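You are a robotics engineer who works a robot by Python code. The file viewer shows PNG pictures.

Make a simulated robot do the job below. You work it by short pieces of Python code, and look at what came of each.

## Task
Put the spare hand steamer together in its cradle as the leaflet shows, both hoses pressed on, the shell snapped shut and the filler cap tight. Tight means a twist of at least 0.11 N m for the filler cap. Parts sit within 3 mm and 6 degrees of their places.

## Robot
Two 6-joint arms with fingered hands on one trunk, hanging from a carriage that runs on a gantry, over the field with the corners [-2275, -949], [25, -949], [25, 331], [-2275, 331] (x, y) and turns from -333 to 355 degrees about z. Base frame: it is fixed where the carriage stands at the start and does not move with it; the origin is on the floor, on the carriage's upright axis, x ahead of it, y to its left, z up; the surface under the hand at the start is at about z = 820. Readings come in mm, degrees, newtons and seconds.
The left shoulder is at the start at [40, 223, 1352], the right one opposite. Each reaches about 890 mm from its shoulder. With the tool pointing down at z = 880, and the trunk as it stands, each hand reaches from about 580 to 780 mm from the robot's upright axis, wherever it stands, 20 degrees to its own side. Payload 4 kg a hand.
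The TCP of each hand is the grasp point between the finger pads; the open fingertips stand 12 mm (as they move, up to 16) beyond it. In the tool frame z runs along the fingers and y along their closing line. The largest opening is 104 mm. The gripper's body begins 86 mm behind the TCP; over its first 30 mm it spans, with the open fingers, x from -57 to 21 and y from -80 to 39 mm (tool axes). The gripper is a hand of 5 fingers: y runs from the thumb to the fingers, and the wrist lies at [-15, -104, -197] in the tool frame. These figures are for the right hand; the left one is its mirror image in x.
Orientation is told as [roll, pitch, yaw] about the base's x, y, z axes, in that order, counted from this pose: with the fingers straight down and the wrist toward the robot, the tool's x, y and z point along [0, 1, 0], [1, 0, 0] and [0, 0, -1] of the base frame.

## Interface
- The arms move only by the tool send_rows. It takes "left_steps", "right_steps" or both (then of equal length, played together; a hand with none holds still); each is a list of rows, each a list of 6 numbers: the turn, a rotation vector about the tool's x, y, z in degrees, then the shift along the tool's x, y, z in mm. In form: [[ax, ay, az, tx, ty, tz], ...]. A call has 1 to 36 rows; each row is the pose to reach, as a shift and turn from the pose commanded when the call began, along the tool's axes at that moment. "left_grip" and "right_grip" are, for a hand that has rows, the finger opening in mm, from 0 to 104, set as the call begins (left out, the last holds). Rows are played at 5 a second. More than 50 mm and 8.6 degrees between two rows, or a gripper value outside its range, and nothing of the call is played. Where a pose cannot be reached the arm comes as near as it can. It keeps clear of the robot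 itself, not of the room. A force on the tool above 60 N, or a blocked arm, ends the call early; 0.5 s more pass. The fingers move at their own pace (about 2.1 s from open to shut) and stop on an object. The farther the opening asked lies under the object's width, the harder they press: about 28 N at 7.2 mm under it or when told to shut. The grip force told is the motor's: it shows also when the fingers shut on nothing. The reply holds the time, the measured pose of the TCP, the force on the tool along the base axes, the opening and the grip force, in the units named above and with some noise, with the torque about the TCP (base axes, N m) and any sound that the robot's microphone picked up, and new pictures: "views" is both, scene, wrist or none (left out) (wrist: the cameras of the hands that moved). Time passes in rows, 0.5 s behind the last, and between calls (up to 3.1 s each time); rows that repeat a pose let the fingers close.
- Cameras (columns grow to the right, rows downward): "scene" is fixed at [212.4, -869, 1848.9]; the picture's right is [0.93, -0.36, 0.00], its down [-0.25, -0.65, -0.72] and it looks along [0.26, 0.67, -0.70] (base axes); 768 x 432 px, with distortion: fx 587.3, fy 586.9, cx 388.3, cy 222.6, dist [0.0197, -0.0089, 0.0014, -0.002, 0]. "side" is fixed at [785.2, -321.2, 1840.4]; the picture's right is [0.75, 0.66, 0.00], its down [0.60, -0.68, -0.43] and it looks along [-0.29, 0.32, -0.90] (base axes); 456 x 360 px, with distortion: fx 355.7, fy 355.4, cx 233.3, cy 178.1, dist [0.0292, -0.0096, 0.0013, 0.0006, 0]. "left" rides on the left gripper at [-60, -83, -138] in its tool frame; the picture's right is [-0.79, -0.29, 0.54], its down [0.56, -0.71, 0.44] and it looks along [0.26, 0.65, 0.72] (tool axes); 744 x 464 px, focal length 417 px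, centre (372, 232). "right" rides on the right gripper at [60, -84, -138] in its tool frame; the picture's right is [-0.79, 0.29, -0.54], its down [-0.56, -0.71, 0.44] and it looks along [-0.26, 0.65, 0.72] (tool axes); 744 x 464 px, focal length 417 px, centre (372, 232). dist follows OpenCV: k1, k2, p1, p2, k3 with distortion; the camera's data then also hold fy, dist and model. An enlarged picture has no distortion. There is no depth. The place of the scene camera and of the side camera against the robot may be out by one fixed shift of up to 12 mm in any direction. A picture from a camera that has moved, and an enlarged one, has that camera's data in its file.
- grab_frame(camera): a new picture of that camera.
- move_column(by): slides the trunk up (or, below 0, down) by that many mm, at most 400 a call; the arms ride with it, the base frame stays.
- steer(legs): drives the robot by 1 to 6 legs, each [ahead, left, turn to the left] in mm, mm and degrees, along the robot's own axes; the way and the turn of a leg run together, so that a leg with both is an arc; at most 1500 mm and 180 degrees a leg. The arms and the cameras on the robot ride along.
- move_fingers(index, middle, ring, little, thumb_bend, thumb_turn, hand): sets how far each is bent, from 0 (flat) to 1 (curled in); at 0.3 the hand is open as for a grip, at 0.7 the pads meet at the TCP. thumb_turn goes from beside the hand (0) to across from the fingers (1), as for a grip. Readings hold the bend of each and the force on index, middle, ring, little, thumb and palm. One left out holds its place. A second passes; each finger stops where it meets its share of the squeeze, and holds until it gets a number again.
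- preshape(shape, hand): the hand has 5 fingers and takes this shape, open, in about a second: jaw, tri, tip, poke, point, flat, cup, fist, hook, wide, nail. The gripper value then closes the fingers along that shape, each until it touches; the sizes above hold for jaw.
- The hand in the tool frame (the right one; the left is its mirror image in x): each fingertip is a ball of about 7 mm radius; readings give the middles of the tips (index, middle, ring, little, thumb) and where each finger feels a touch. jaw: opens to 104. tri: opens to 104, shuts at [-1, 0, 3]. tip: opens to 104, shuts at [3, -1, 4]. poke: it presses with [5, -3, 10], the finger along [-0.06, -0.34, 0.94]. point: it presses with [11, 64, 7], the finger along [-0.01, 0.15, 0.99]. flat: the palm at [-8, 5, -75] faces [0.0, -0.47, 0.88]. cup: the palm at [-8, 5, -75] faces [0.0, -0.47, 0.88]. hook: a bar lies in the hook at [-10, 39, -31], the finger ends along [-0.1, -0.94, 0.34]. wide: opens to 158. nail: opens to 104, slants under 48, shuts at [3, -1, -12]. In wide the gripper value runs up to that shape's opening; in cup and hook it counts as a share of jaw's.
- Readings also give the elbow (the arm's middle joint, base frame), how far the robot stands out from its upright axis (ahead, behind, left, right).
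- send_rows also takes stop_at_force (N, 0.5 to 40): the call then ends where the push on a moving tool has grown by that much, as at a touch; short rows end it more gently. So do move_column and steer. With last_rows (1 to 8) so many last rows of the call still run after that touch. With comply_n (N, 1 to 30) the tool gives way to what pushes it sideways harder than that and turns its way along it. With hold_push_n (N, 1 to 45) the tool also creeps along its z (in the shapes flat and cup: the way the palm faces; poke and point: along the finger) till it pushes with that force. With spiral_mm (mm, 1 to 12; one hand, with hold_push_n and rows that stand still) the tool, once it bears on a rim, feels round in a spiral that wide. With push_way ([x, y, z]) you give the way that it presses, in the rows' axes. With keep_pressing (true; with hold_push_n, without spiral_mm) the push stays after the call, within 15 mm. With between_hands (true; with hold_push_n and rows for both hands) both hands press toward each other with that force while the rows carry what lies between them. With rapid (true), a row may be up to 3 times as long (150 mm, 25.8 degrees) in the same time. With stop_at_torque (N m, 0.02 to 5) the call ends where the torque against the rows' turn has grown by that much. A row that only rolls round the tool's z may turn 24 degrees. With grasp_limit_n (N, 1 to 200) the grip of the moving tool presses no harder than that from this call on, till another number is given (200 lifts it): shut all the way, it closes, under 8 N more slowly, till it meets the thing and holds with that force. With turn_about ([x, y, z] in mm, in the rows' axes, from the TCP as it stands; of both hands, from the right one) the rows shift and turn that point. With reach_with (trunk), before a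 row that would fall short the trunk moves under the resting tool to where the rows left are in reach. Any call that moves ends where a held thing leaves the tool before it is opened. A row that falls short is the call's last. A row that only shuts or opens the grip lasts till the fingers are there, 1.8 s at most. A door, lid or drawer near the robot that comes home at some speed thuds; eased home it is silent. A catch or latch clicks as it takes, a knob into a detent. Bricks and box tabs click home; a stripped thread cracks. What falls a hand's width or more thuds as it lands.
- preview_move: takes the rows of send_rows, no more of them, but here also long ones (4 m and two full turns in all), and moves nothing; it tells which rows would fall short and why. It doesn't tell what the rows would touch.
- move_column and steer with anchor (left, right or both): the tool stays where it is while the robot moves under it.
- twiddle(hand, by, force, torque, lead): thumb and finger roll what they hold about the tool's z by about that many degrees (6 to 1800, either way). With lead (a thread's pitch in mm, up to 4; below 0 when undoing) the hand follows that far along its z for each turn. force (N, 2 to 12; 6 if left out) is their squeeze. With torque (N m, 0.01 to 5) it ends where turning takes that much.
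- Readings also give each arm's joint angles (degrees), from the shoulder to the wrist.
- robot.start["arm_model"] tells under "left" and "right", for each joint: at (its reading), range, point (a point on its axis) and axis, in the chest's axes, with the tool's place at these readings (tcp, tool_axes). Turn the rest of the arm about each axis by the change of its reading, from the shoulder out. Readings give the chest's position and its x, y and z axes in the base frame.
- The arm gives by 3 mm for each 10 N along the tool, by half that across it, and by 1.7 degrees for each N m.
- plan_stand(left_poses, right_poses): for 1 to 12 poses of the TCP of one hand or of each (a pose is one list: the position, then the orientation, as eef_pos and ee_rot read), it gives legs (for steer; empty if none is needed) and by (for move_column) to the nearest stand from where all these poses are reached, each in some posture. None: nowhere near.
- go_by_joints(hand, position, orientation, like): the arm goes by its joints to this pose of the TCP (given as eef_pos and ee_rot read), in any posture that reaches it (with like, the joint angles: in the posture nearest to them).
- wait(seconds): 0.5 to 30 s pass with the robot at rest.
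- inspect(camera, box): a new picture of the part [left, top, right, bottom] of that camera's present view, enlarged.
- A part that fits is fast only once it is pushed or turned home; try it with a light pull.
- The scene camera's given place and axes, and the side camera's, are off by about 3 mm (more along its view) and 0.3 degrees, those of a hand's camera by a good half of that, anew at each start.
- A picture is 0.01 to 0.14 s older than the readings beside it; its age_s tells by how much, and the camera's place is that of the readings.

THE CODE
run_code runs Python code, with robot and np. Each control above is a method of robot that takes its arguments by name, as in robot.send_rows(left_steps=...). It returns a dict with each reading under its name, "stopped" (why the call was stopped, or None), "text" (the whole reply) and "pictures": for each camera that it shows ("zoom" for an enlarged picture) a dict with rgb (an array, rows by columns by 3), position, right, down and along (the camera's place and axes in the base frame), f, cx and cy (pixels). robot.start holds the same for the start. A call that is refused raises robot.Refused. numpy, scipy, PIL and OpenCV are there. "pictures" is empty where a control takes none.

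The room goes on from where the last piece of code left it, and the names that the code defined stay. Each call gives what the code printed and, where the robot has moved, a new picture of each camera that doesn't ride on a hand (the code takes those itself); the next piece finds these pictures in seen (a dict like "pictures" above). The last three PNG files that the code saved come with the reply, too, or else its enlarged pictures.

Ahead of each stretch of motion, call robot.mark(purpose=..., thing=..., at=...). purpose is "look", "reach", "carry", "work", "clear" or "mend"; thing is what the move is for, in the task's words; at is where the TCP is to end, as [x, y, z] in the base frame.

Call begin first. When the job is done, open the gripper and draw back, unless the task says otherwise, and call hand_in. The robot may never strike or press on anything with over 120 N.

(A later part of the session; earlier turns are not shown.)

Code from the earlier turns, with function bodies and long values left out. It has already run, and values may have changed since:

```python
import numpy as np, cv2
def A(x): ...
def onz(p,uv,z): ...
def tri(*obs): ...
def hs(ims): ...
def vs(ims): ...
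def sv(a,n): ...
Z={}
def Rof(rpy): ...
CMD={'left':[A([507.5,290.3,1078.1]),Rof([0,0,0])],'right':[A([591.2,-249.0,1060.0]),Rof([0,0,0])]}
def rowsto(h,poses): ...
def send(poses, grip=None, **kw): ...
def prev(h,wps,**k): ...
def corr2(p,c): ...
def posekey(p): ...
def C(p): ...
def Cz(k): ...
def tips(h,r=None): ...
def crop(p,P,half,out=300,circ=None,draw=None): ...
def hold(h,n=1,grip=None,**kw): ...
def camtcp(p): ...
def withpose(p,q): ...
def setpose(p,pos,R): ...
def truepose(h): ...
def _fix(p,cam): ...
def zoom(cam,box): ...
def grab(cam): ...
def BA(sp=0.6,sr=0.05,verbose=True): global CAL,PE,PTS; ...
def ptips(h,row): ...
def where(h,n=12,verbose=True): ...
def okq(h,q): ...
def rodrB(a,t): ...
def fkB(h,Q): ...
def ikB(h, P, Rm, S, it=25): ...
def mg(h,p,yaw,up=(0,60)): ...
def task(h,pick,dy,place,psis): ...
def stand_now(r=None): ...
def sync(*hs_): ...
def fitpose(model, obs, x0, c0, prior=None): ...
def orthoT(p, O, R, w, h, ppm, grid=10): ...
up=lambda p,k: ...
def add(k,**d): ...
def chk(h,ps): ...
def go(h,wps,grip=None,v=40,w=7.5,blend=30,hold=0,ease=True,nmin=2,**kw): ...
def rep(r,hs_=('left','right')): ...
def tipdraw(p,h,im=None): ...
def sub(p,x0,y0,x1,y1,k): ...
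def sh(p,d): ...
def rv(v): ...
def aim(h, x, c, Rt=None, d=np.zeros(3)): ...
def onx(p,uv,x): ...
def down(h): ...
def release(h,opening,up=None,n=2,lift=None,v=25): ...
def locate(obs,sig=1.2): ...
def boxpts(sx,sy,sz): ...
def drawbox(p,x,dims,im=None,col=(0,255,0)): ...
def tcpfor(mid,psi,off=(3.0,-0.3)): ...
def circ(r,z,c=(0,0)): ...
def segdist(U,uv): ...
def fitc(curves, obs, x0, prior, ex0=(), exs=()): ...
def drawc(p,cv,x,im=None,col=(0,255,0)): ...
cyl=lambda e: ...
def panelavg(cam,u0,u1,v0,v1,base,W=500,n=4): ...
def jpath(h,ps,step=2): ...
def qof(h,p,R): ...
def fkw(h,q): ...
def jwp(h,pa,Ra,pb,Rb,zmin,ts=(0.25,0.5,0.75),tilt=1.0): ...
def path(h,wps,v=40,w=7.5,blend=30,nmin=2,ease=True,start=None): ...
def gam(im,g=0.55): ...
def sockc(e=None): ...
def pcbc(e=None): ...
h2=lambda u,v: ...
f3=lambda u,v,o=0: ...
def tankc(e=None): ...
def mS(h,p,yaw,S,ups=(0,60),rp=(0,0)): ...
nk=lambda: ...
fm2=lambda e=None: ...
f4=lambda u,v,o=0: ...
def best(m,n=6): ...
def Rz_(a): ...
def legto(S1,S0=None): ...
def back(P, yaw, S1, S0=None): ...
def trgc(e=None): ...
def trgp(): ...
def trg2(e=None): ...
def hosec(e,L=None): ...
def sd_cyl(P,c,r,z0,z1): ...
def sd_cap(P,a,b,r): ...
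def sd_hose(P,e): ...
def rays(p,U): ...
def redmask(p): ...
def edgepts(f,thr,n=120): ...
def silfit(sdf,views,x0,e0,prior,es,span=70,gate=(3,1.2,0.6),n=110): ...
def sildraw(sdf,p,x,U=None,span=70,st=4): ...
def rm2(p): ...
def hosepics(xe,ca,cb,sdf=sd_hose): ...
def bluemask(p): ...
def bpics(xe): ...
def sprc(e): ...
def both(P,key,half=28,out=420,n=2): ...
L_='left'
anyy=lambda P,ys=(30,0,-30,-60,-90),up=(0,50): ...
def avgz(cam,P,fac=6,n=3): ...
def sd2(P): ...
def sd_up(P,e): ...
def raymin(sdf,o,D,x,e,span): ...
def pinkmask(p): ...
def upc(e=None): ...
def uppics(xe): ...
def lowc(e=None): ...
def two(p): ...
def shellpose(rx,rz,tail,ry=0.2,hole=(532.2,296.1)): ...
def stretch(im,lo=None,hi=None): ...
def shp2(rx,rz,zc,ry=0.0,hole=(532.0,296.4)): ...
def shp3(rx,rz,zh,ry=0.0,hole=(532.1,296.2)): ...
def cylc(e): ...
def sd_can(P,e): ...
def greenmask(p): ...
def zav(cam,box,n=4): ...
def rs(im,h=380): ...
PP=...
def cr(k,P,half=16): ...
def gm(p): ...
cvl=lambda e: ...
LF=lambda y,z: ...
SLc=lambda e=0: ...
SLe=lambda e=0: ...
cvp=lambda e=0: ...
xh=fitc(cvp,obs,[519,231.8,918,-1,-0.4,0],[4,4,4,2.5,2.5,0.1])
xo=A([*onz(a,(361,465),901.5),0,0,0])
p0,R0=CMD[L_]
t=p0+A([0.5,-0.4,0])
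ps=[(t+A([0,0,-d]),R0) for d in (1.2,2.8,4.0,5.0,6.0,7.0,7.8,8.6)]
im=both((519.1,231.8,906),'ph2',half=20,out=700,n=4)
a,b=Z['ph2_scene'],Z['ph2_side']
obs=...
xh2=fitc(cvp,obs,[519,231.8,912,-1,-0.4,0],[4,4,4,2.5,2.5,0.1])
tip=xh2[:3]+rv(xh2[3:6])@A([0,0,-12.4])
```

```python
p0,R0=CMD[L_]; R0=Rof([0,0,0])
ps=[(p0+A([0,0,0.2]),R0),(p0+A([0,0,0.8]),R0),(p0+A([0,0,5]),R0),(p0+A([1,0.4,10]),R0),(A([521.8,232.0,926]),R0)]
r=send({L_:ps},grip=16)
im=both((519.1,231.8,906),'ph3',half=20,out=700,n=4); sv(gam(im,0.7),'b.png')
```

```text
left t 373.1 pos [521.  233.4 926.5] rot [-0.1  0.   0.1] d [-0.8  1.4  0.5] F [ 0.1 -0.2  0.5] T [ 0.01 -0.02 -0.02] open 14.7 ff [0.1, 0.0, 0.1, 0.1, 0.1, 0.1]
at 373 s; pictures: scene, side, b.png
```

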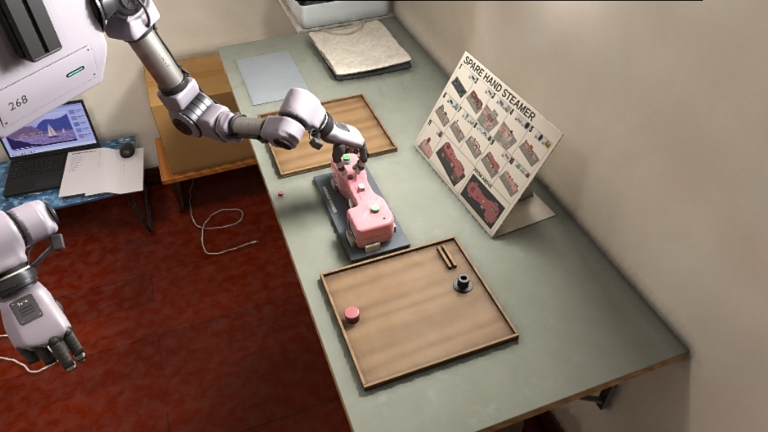

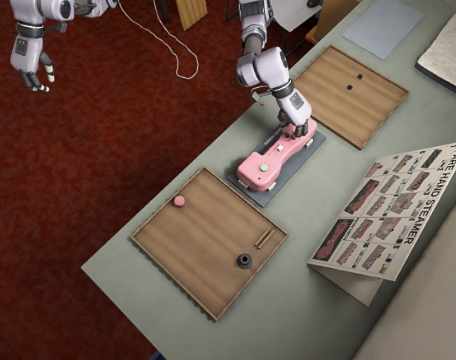

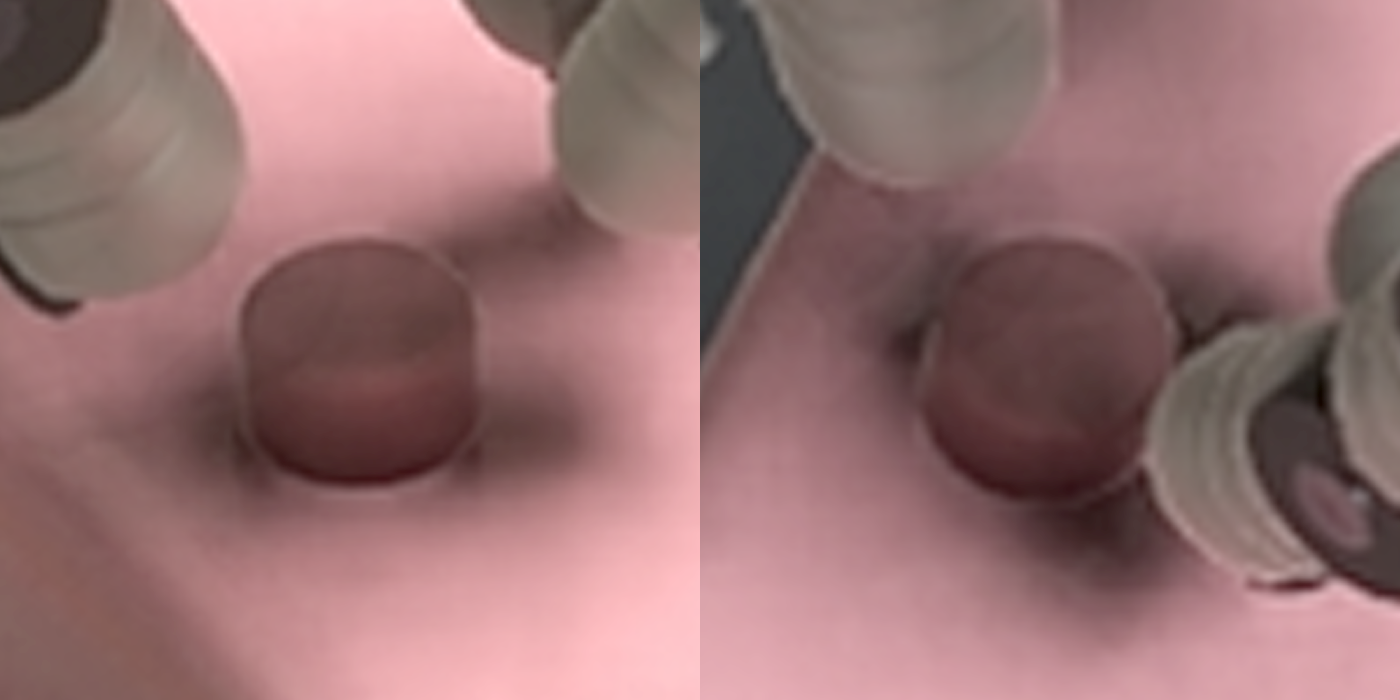

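```python
p0,R0=CMD[L_]
robot.mark(purpose='work',thing='pink plug',at=[float(p0[0]),float(p0[1]),921.0])
r=send({L_:[(p0+A([0,0,-0.7]),R0),(p0+A([0,0,-1.4]),R0),(p0+A([0,0,-2.2]),R0)]},grip=0,grasp_limit_n=16)
r=hold(L_,7,hold_push_n=12)
im=both((519.1,231.8,908),'ph4',half=20,out=600,n=2); sv(gam(im,0.7),'b.png')
```

```text
left t 374.6 pos [521.2 232.3 924.8] rot [-0.1  0.   0.2] d [-0.6  0.3  1. ] F [-0.6  0.1  0.1] T [0.03 0.01 0.  ] open 0.0 ff [0.1, 0.0, 0.0, 0.0, 0.0, 0.0]
left t 376.6 pos [521.4 231.3 921.4] rot [-0.2 -0.1  0.1] d [-0.59  0.26  3.21] F [-3.9  1.7 10.7] T [0.02 0.11 0.  ] open 0.0 ff [0.0, 0.0, 0.0, 0.0, 25.7, 0.1]
   >  {'left_mean force': [-3.21, 1.08, 10.51], 'left_touch': [None, None, None, None, [-0.2, -2.6, 7.1]], 'heard': 'snap'}
at 379 s; pictures: scene, side, b.png
```

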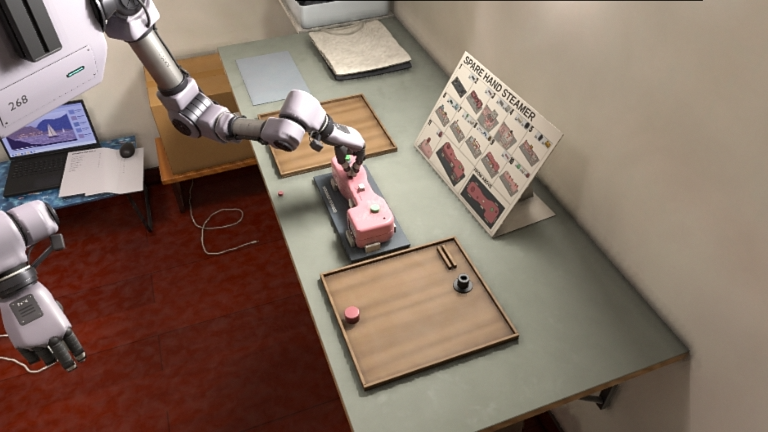

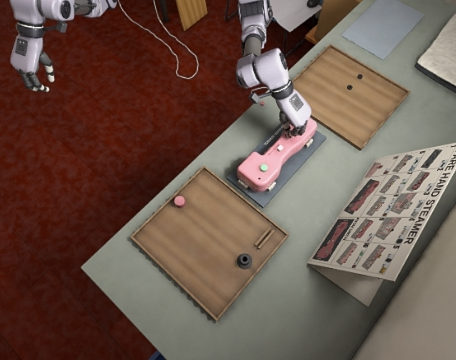

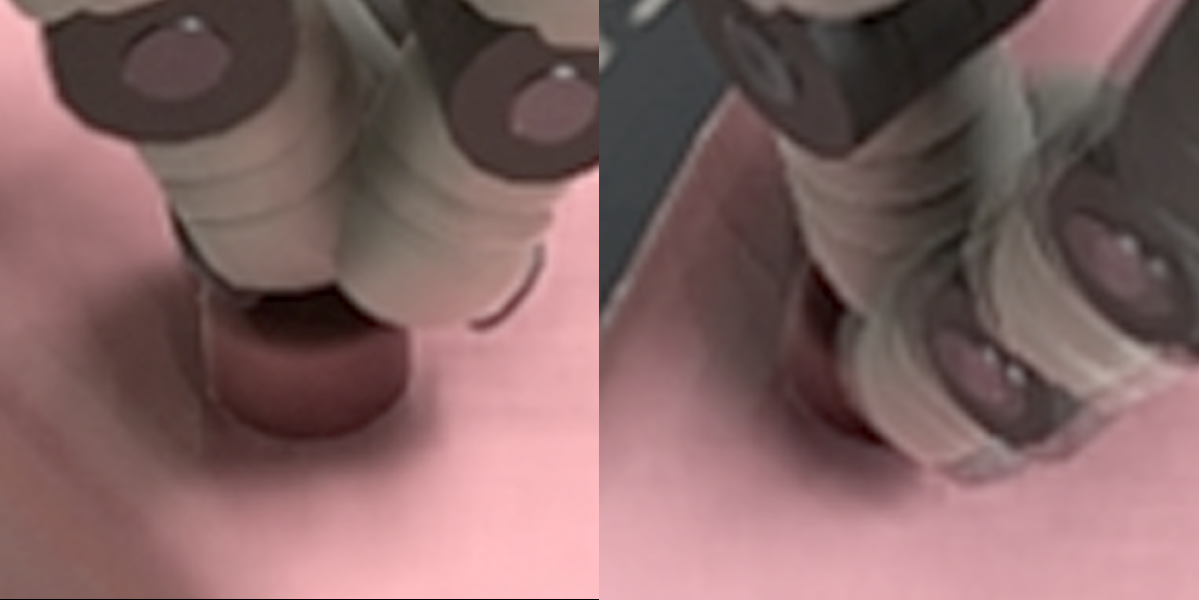

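```python
im=both((352.5,323.5,827),'p2c',half=13,out=500,n=4); 
a,b=Z['p2c_scene'],Z['p2c_side']; sv(im,'a.png')
V=[(a,edgepts(redmask(a),0.17))]
xp2,VV=silfit(sd_can,V,[352.5,323.0,831.6,0,0,0],[6.8,7.68,0.75],[3,3,.02,.05,.05,.01],[.05,.05,0.05],span=25,gate=(1.5,0.7,0.4))
sync(L_); p0=CMD[L_][0]
p2t=tcpfor([xp2[0],xp2[1],834.3],0,off=(1.0,0.5)); print(p2t)
wps=[((p0[0],p0[1],940),[0,0,0]),((410,285,935),[0,0,0]),((p2t[0],p2t[1],885),[0,0,0]),((p2t[0],p2t[1],848),[0,0,0])]
ps=path(L_,wps,v=38,blend=[8,35,25]); jpath(L_,ps+[(p2t,Rof([0,0,0]))],1); print(robot.preview_move(left_steps=rowsto(L_,ps+[(p2t,Rof([0,0,0]))]))['text'])
```

```text
sil [352.2  322.97 831.6    0.     0.    -0.     6.85   7.69   0.75] rms 0.09 [122]
where left [521.49 232.82 916.16] [ 0.1  -0.07 -0.02] was [521.99 231.04 918.19] read [521.4 231.3 921.4] rms 0.56 tips [[-6.0, 5.1, 4.6], [10.0, 1.7, 3.5], [1.0, -2.8, 2.5]]
[351.7  321.97 834.3 ]
1 [521. 233. 931.] 0 [  1.  14. 107. -14. -84.  51.] 0.1 31
2 [501. 242. 939.] 0 [ -2.  14. 112. -15. -87.  51.] 0.0 28
3 [468. 258. 938.] 0 [ -8.  12. 118. -18. -87.  51.] 0.0 26
4 [435. 273. 936.] 0 [-13.   9. 123. -21. -86.  51.] 0.0 21
5 [404. 289. 927.] 0 [-19.   5. 126. -24. -83.  51.] 0.0 18
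6 [378. 305. 908.] 0 [-25.   2. 127. -27. -78.  52.] 0.0 17
7 [356. 319. 883.] 0 [-30.  -0. 125. -29. -71.  54.] 0.0 19
8 [352. 322. 860.] 0 [-31.  -0. 121. -30. -67.  56.] 0.0 23
9 [352. 322. 848.] 0 [-31.  -0. 119. -31. -65.  58.] 0.0 23
10 [352. 322. 834.] 0 [-31.  -0. 116. -31. -63.  59.] 0.0 23
every row is in reach
left fingertips at the last pose, as now bent (base frame): [[357.0, 315.0, 829.0], [354.0, 331.0, 831.0], [346.0, 349.0, 896.0], [344.0, 364.0, 901.0], [349.0, 322.0, 832.0]]
at 387 s; pictures: scene, side, a.png
```

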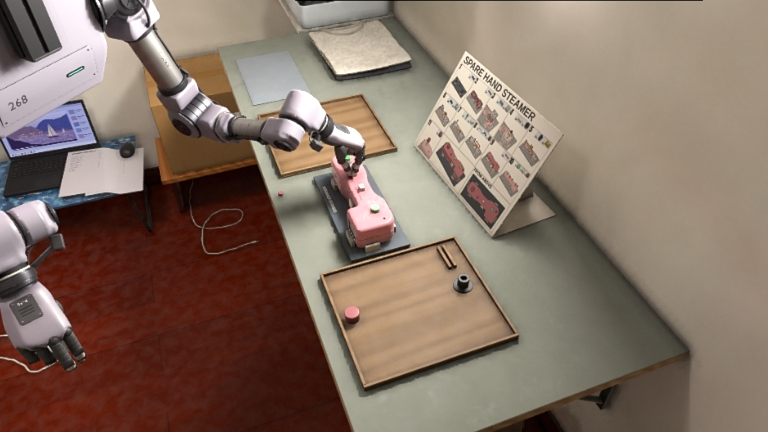

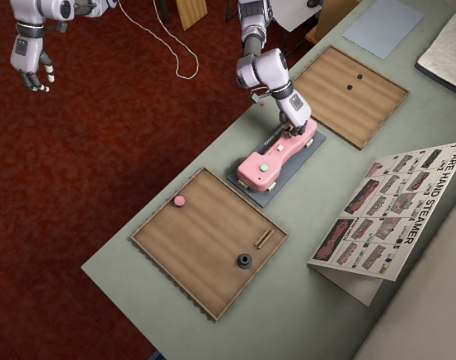

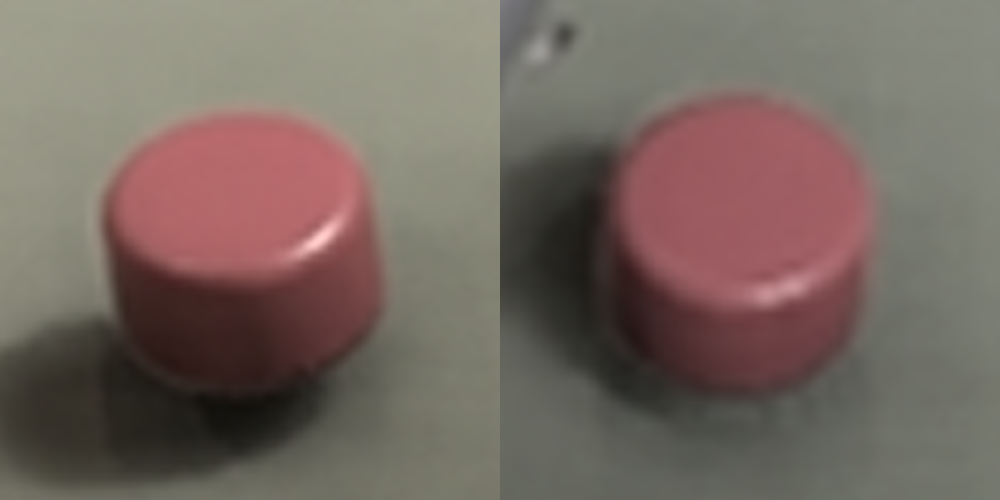

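```python
V=[(p,edgepts(redmask(p),0.17)) for p in(a,b)]
xp2,VV=silfit(sd_can,V,[352.2,323.0,831.6,0,0,0],[6.8,7.68,0.75],[3,3,3,.05,.05,.01],[.1,.1,0.05],span=25,gate=(1.5,0.7,0.4))
p2t=tcpfor([xp2[0],xp2[1],834.3],0,off=(1.0,0.5)); print(p2t)
wps=[((p0[0],p0[1],940),[0,0,0]),((410,285,935),[0,0,0]),((p2t[0],p2t[1],885),[0,0,0]),((p2t[0],p2t[1],848),[0,0,0])]
robot.mark(purpose='reach',thing='pink plug',at=[float(v) for v in p2t])
r=go(L_,wps,grip=22,v=38,blend=[8,35,25],hold=1)
im=both((352.2,323,838),'p2h',half=28,out=700,n=2); sv(gam(im,0.7),'b.png')
im=both((519.1,231.8,906),'p1d',half=14,out=400,n=2); im2=both(PP['h2'],'g2_h2',half=14,out=400,n=4); sv(hs([im[:398],im2[:398]]),'a.png')
```

```text
sil [352.14 322.85 831.78  -0.    -0.     0.     6.85   7.68   0.75] rms 0.12 [122, 115]
[351.64 321.85 834.3 ]
left t 389.3 pos [350.2 322.  846.7] rot [-0.1  0.   0.1] d [-1.44  0.15 -1.3 ] F [ 0.1 -0.3  0.6] T [-0.03  0.   -0.01] open 20.9 ff [0.0, 0.0, 0.1, 0.0, 0.0, 0.0]
at 389 s; pictures: scene, side, b.png, a.png
```

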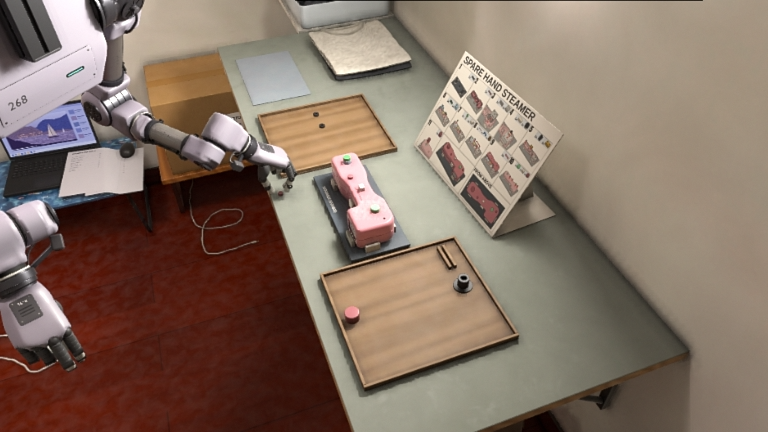

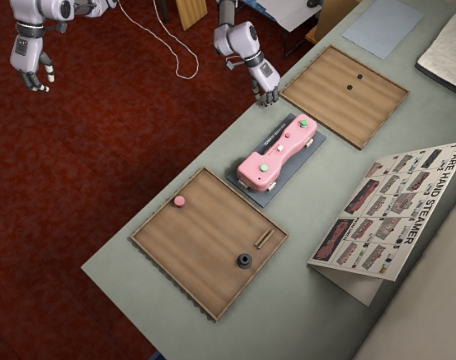

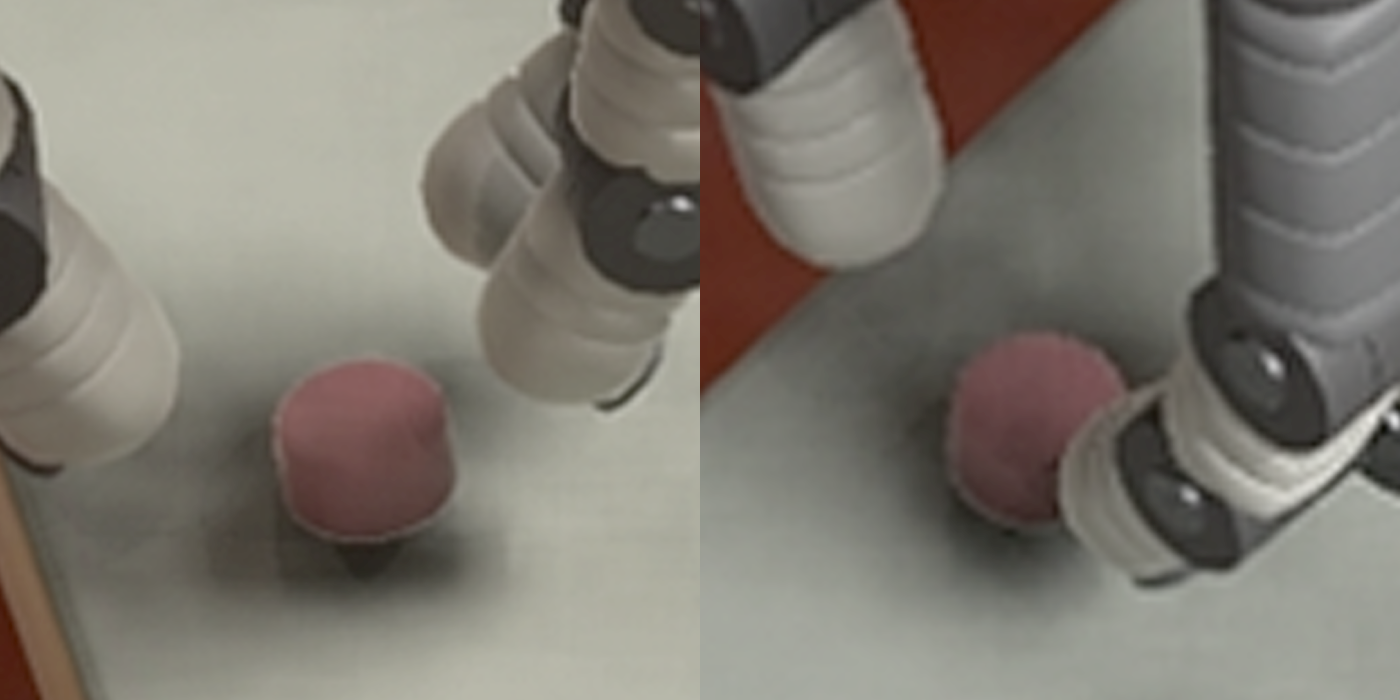

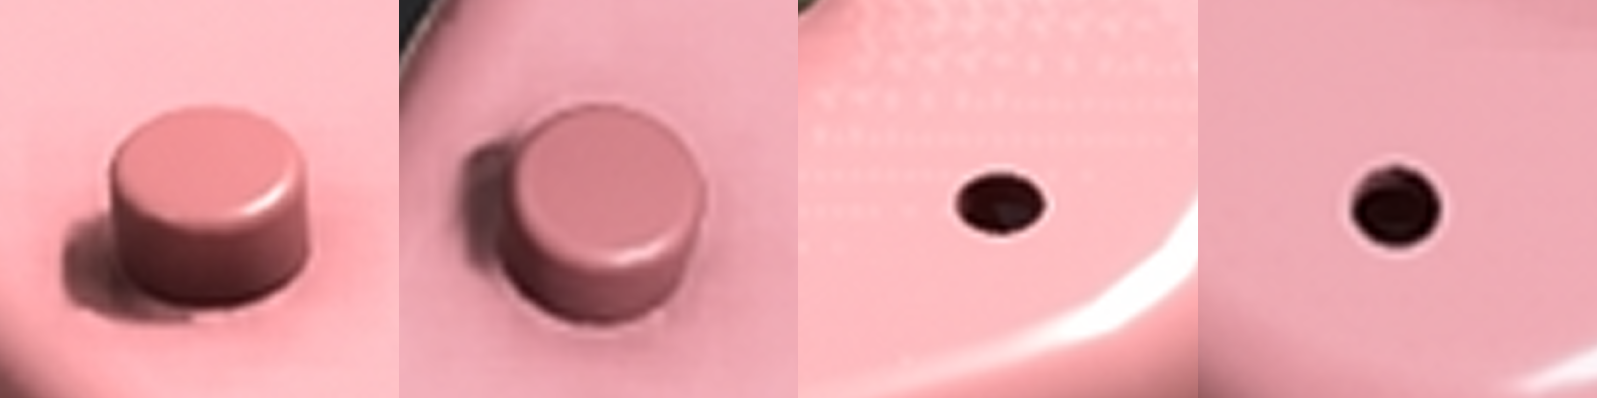

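```python
a,b=Z['p2h_scene'],Z['p2h_side']; W={}
for n,(u,v) in {'itip':((566,318),(448,485)),'ttip':((82,367),(146,172))}.items():
    X,e=tri((a,u),(b,v)); W[n]=X; print(n,np.round(X,1),e,'tool',np.round(CMD[L_][1].T@(X-CMD[L_][0]),1))
X=onz(a,(505,185),W['itip'][2]+1); print('mtip',X,np.round(CMD[L_][1].T@(X-CMD[L_][0]),1))
print(r['left_fingertips'])
H2,e=tri((Z['g2_h2_scene'],(203,204)),(Z['g2_h2_side'],(198,206))); print('h2',H2,e,onz(Z['g2_h2_scene'],(203,204),901.6),onz(Z['g2_h2_side'],(198,206),901.6))
```

```text
itip [368.6 314.8 842.9] [0.0, 0.0] tool [-7.  16.9  5.1]
ttip [331.1 322.3 843.3] [0.0, 0.0] tool [  0.4 -20.5   4.7]
mtip [367.71 331.38 843.89] [ 9.5 16.1  4.1]
[[-7.4, 18.3, 3.7], [10.5, 18.3, 4.1], [25.9, -6.9, -54.7], [42.4, -10.5, -62.5], [0.4, -19.5, 3.1]]
h2 [547.97  63.22 901.49] [0.0, 0.0] [547.91  63.13 901.6 ] [548.01  63.15 901.6 ]
at 389 s; pictures: none, as the robot has not moved
```

```python
t=A([351.9,320.6,834.7])
r=go(L_,[((t[0],t[1],842),None),(t,None)],v=6,blend=3)
r=hold(L_,4,grip=0,grasp_limit_n=9)
print(r['left_fingertips'])
im=both((352.2,322.9,828),'p2g',half=20,out=700,n=3); sv(gam(im,0.7),'b.png')
```

```text
left t 390.6 pos [350.  320.8 833.9] rot [-0.1  0.   0.1] d [-1.9  0.2 -0.8] F [-0.6  0.8 -0.5] T [-0.02 -0.03  0.  ] open 20.9 ff [0.0, 0.1, 0.0, 0.1, 0.0, 0.0]
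left t 392.3 pos [350.1 320.6 834.1] rot [-0.1  0.   0.1] d [-1.8  0.  -0.6] F [-0.9 -0.8  0.4] T [ 0.02 -0.04  0.01] open 4.6 ff [4.7, 4.7, 0.0, 0.0, 8.8, 0.0]
   >  {'left_mean force': [0.09, 0.15, 0.11], 'left_touch': [[-2.5, 5.0, 4.2], [7.6, 7.1, 4.9], None, None, [0.8, -5.0, 2.8]]}
[[-6.2, 9.5, 4.0], [10.3, 11.3, 3.8], [25.6, -6.9, -62.2], [41.9, -10.4, -67.1], [0.1, -10.1, 2.8]]
at 392 s; pictures: scene, side, b.png
```

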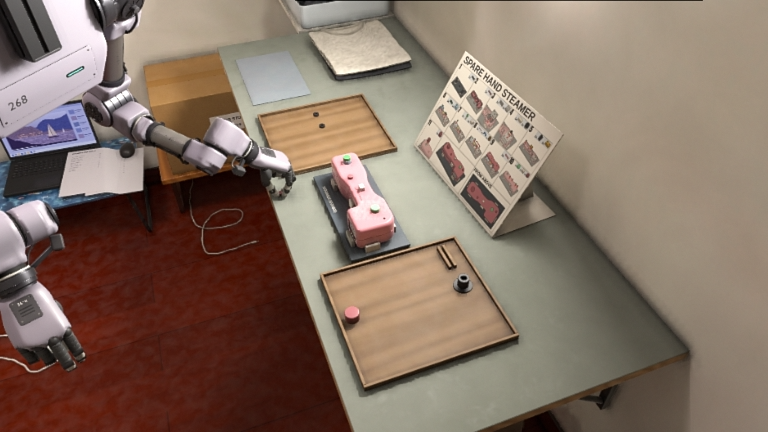

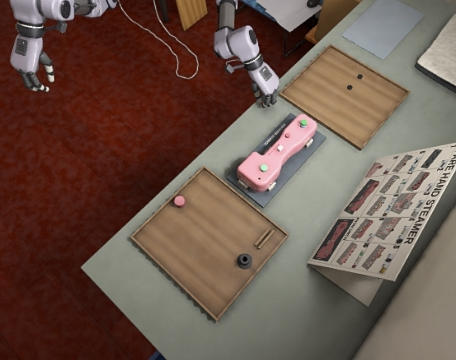

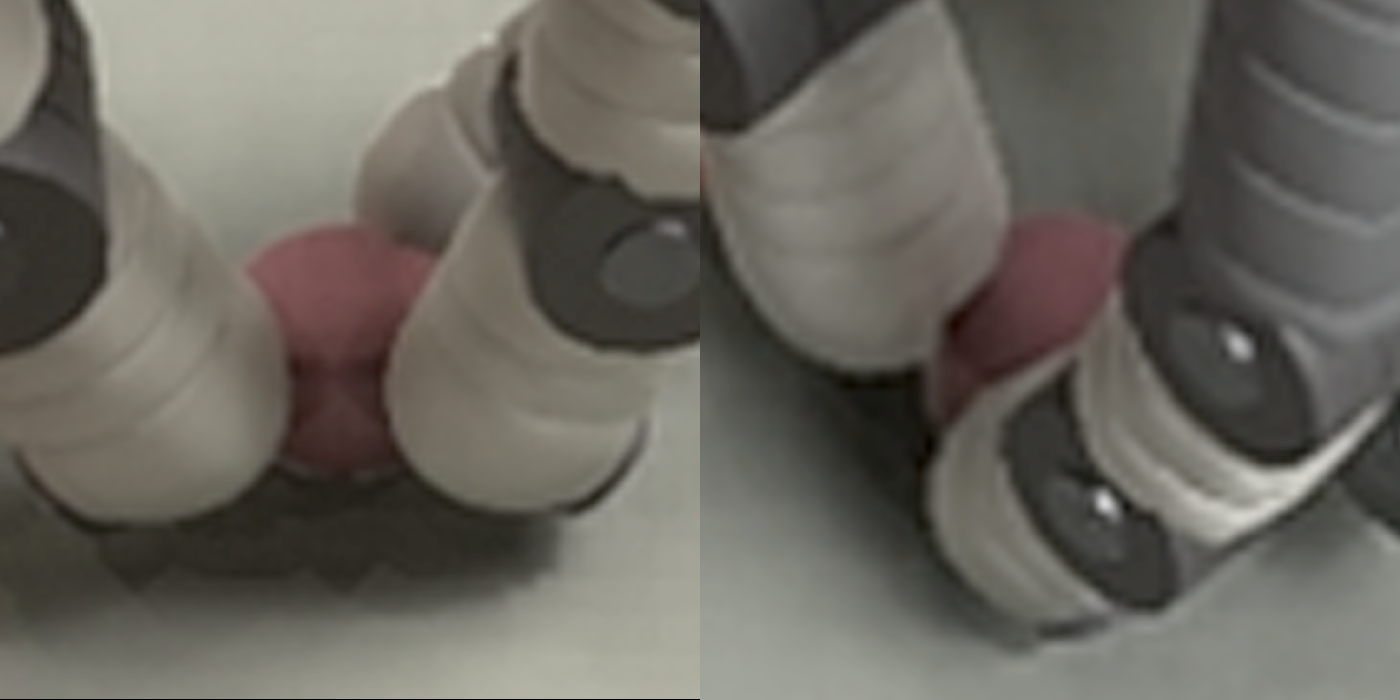

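```python
a,b=Z['p2g_scene'],Z['p2g_side']
obs=[(a,'top',[(248,266),(275,241),(312,228),(352,224),(400,238),(435,258)]),(a,'bot',[(285,461),(315,471),(350,473),(380,469),(405,460)]),
     (b,'top',[(316,219),(355,211),(400,217),(428,231)]),(b,'bot',[(227,370),(229,405),(240,428)])]
xg2=fitc(cvp,obs,[352.1,322.9,831.7,0,0,0],[4,4,4,4,4,0.1]); print('in grip',xg2[:3]-CMD[L_][0])
tp=A([548.0-2.0,63.15-0.6,918.0+2.0]); p0=CMD[L_][0]
wps=[(p0+A([0,-3,38]),None),((415,235,934),None),((tp[0]-14,tp[1]+14,938),None),((tp[0],tp[1],932),None),(tp,None)]
ps=path(L_,wps,v=40,blend=[20,40,10,5]); jpath(L_,ps,1)
```

```text
fit [352.11 323.58 831.74  -2.27   2.07  -0.  ] res [0.3, -0.1, -0.1, -0.1, 0.3, 0.3, 0.3, 0.1, 0.0, -0.0, 0.1, 0.2, -0.0, -0.1, -0.1, 0.0, -0.1, -0.1]
in grip [ 0.21  2.98 -2.96]
1 [352. 319. 850.] 0 [-31.  -1. 119. -31. -65.  57.] 0.0 22
2 [358. 310. 877.] 0 [-29.  -1. 123. -30. -70.  53.] 0.0 21
3 [377. 285. 897.] 0 [-22.  -2. 123. -30. -76.  50.] 0.0 21
4 [396. 260. 916.] 0 [-16.  -2. 122. -30. -81.  47.] 0.0 21
5 [417. 232. 930.] 0 [ -9.  -3. 119. -30. -84.  45.] 0.0 20
6 [439. 202. 935.] 0 [ -2.  -3. 113. -30. -85.  45.] 0.0 20
7 [462. 172. 936.] 0 [  4.  -3. 107. -30. -85.  45.] 0.0 20
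8 [484. 142. 936.] 0 [  9.  -3. 100. -31. -84.  46.] 0.0 20
9 [506. 112. 937.] 0 [ 15.  -3.  92. -31. -82.  48.] 0.0 20
10 [528.  82. 938.] 0 [ 21.  -3.  83. -31. -80.  49.] 0.0 20
11 [545.  64. 932.] 0 [ 25.  -3.  76. -31. -77.  51.] 0.0 20
12 [546.  63. 920.] 0 [ 25.  -2.  74. -31. -75.  52.] 0.0 21
at 392 s; pictures: none, as the robot has not moved
```

```python
tp=A([545.3,62.3,920.0])
wps=[(p0+A([0,-3,38]),None),((415,235,934),None),((tp[0]-14,tp[1]+14,938),None),((tp[0],tp[1],932),None),(tp,None)]
robot.mark(purpose='carry',thing='pink plug',at=[float(tp[0]),float(tp[1]),914.0])
r=go(L_,wps,v=40,blend=[20,40,10,5],hold=1)
im=both((548,63.2,910),'qh1',half=20,out=700,n=4); sv(gam(im,0.75),'b.png')
```

```text
left t 395.1 pos [545.4  62.8 918.1] rot [0.2 0.2 0.2] d [ 0.1  0.5 -1.9] F [ 0.5 -0.2  0.5] T [-0.01  0.   -0.03] open 4.7 ff [4.3, 5.4, 0.1, 0.0, 8.1, 0.0]
   >  {'left_touch': [[-3.1, 6.3, 3.9], [7.5, 7.6, 4.1], None, None, [1.1, -5.0, 3.4]]}
at 395 s; pictures: scene, side, b.png
```

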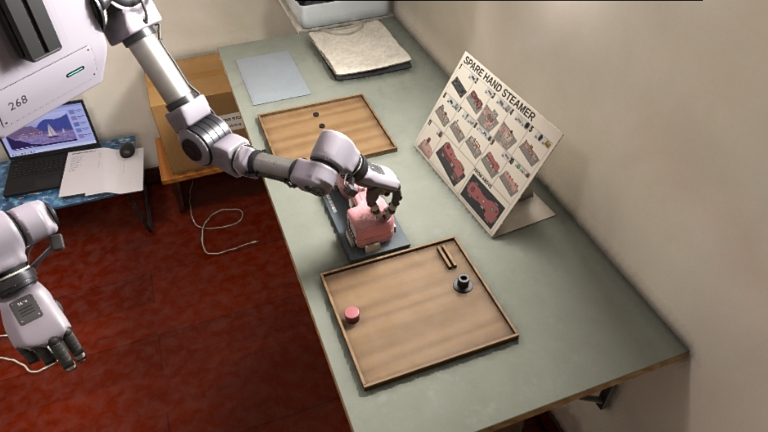

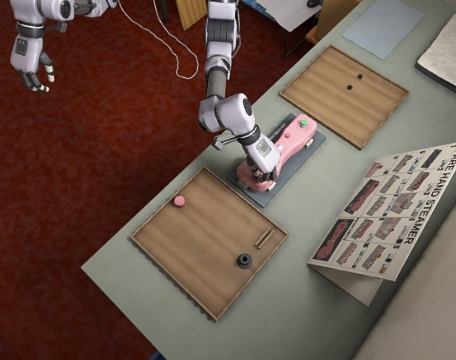

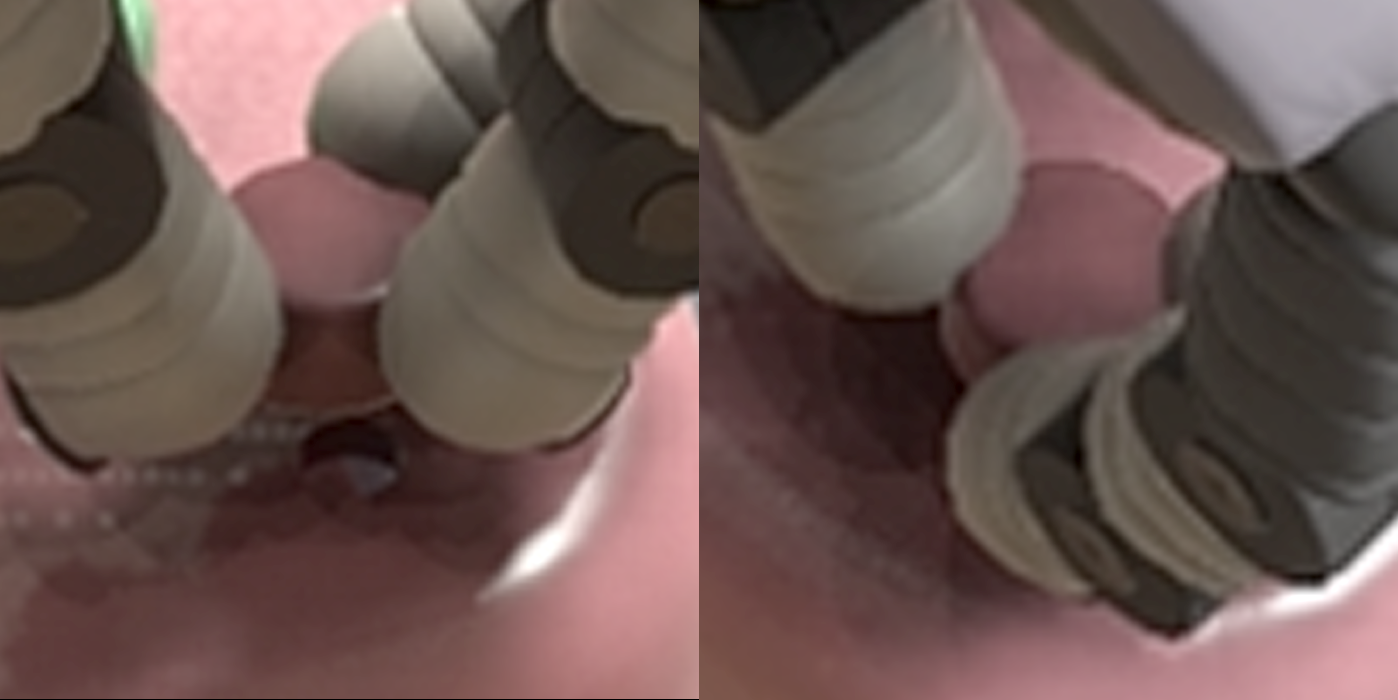

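```python
a,b=Z['qh1_scene'],Z['qh1_side']
obs=[(a,'top',[(230,195),(255,174),(290,160),(318,156)]),(a,'bot',[(262,401),(295,411),(330,413),(365,409),(395,399)]),
     (b,'top',[(328,165),(365,160),(410,168),(448,187),(470,208)]),(b,'bot',[(245,312),(246,338),(255,365),(266,384)])]
xq=fitc(cvp,obs,[548,63.2,917.5,-1.5,1,0],[4,4,4,2.5,2.5,0.1])
tip=xq[:3]+rv(xq[3:6])@A([0,0,-12.4]); print('stem tip',tip,'hole',onz(a,(352,456),901.6))
xo=A([548,63.15,901.6,0,0,0])
sv(hs([drawc(p,{'h':circ(3,0)},xo,drawc(p,dict(cvp(),s=circ(2.3,-12.4)),xq,gam(p['rgb'],0.6).astype('uint8').copy()),(255,255,0)) for p in(a,b)])[:,:1398],'a.png')
```

```text
fit [547.37  65.13 917.72  -0.16   0.33  -0.  ] res [0.1, -0.0, -0.1, -0.1, -0.1, -0.1, -0.0, -0.0, -0.1, -0.1, 0.0, 0.1, -0.0, -0.1, 0.1, 0.0, -0.0, -0.1]
stem tip [547.3   65.1  905.32] hole [548.1   63.21 901.6 ]
at 395 s; pictures: a.png
```

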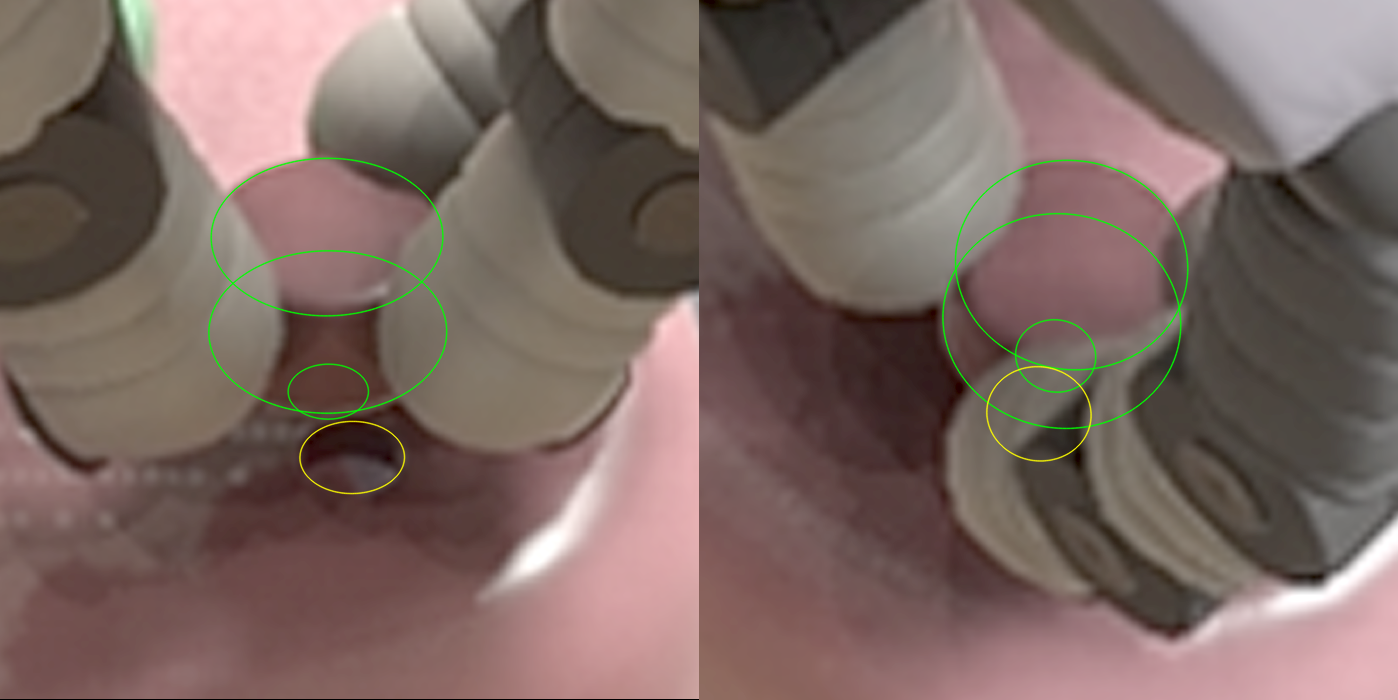

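```python
p0,R0=CMD[L_]; t=p0+A([0.75,-1.85,0])
r=send({L_:[(p0+A([0.4,-1.0,-0.7]),R0),(t+A([0,0,-1.6]),R0),(t+A([0,0,-2.2]),R0)]})
im=both((548,63.2,908),'qh2',half=20,out=700,n=4)
a,b=Z['qh2_scene'],Z['qh2_side']; x_=xq.copy(); x_[:3]+=A([0.75,-1.85,-2.2])
sv(vs([gam(im,0.75)[:698,:1398],hs([drawc(p,cvp(),x_,gam(p['rgb'],0.6).astype('uint8').copy()) for p in(a,b)])[:698,:1398]]),'a.png')
```

```text
left t 395.9 pos [546.7  60.  918.1] rot [-0.1  0.   0.2] d [ 0.65 -0.45  0.3 ] F [-1.2  0.   0.3] T [-0.01  0.01 -0.02] open 4.7 ff [4.2, 5.3, 0.0, 0.0, 8.1, 0.0]
   >  {'left_touch': [[-3.3, 5.8, 3.6], [7.3, 6.0, 4.8], None, None, [0.7, -4.5, 2.8]]}
at 396 s; pictures: scene, side, a.png
```

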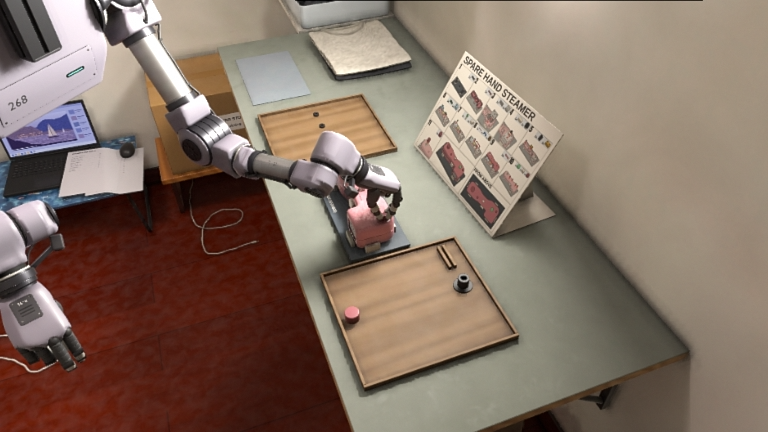

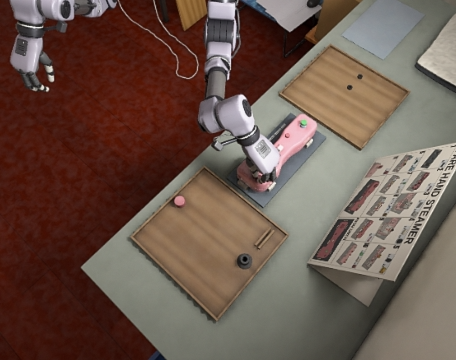

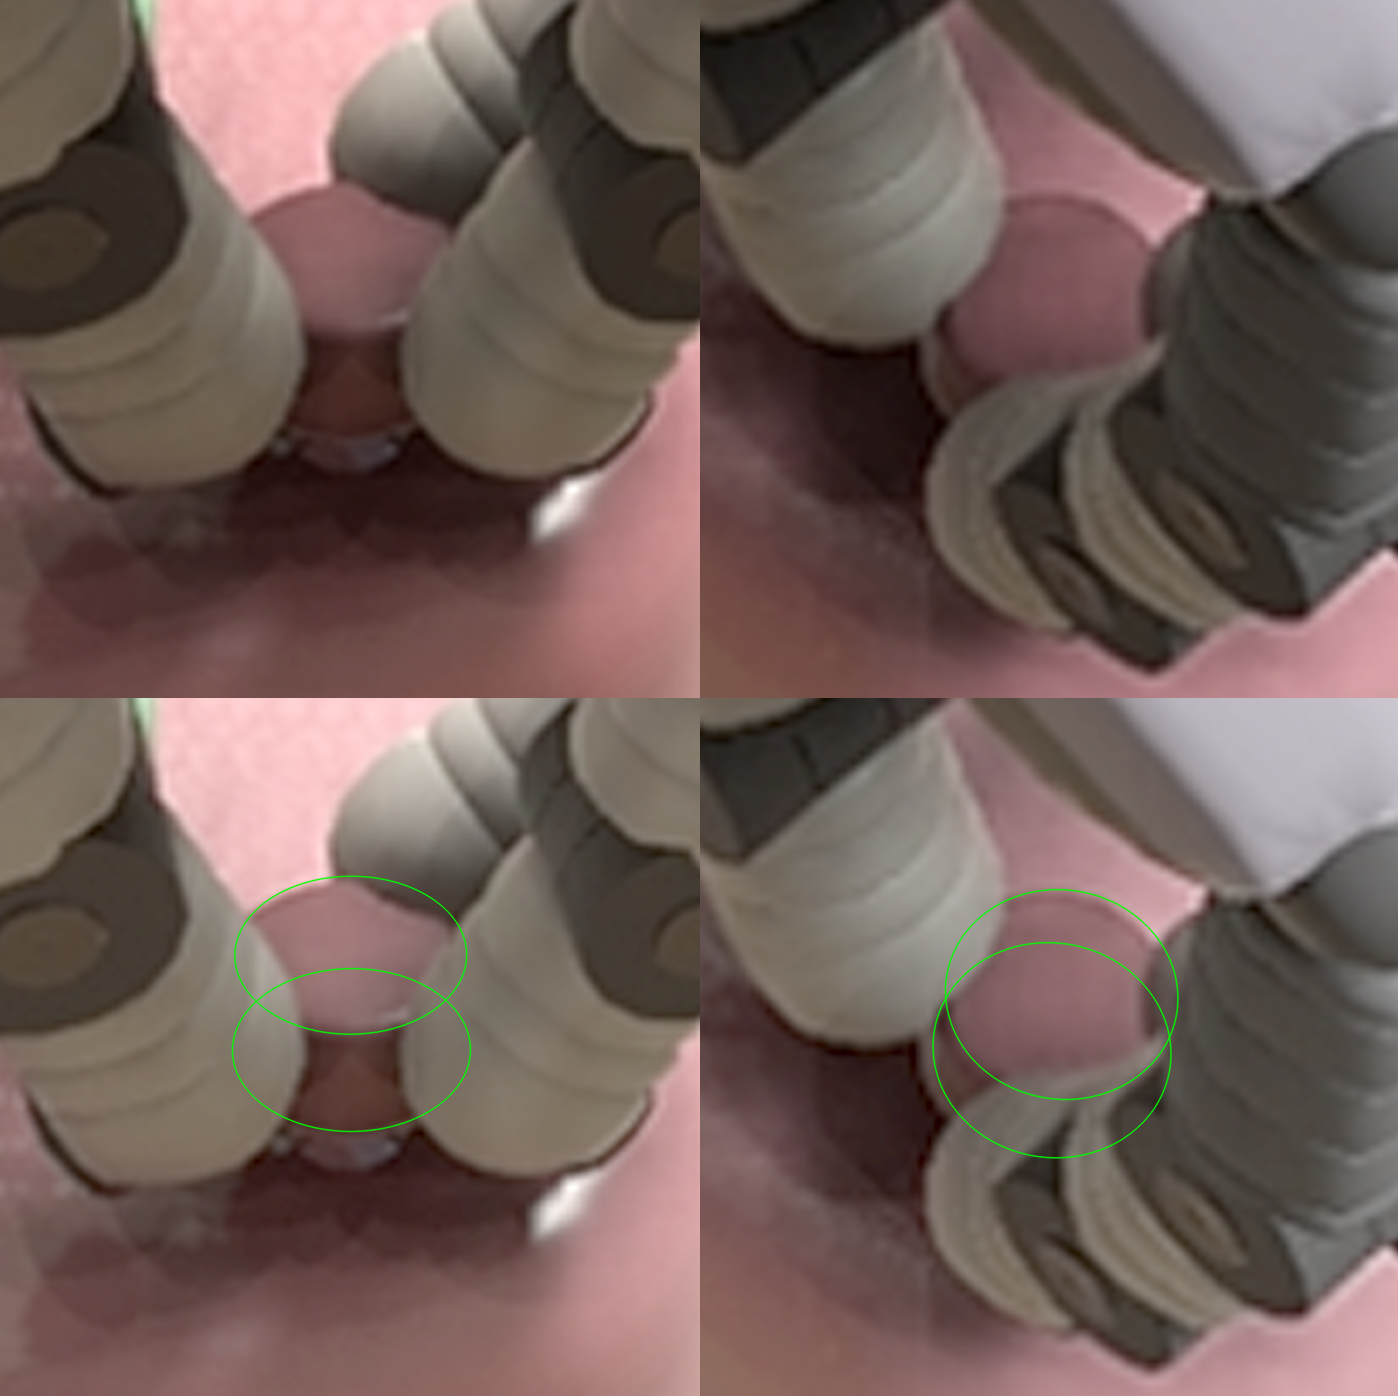

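```python
obs=[(a,'top',[(250,220),(276,199),(310,186),(338,182)]),(a,'bot',[(286,427),(318,436),(350,438),(385,434),(412,424)]),
     (b,'top',[(308,199),(345,193),(390,201),(428,221),(450,242)]),(b,'bot',[(223,345),(224,371),(233,398),(245,418)])]
xq2=fitc(cvp,obs,[548,63.2,915.5,-0.2,0.3,0],[4,4,4,1.5,1.5,0.1])
tip=xq2[:3]+rv(xq2[3:6])@A([0,0,-12.4]); print('stem tip',tip)
dd=np.clip(A([548.05,63.2])-tip[:2],-1,1)*0.8; print(dd)
p0,R0=CMD[L_]; t=p0+A([dd[0],dd[1],0])
ps=[(t+A([0,0,-d]),R0) for d in (0.4,1.2,2.1,3.0,3.8,4.6,5.4)]
r=send({L_:ps+[ps[-1]]},stop_at_force=2.5)
im=both((548,63.2,906),'qh3',half=20,out=700,n=4); sv(gam(im,0.7),'b.png'); print(CMD[L_][0]-p0)
```

```text
fit [547.78  62.7  915.78  -0.2    0.21   0.  ] res [0.0, -0.0, -0.1, -0.0, -0.1, -0.0, -0.0, -0.0, 0.1, 0.0, 0.0, 0.0, -0.0, -0.1, 0.1, -0.0, -0.1, -0.1]
stem tip [547.74  62.66 903.38]
[0.25 0.43]
left t 398.0 pos [546.4  60.8 913.3] rot [0.  0.  0.2] d [0.03 0.02 0.21] F [0.2 0.1 0.7] T [ 0.   -0.02  0.01] open 4.6 ff [5.1, 5.3, 0.1, 0.1, 8.4, 0.0]
   > stopped in row 8 (left hand): the force on the tool changed by as much as was asked; the commanded pose now lies on the row's line, as far along as the tool got {'left_touch': [[-3.1, 5.9, 5.5], [6.7, 7.2, 3.8], None, None, [1.0, -5.0, 3.4]]}
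[ 0.32  0.34 -4.71]
at 398 s; pictures: scene, side, b.png
```

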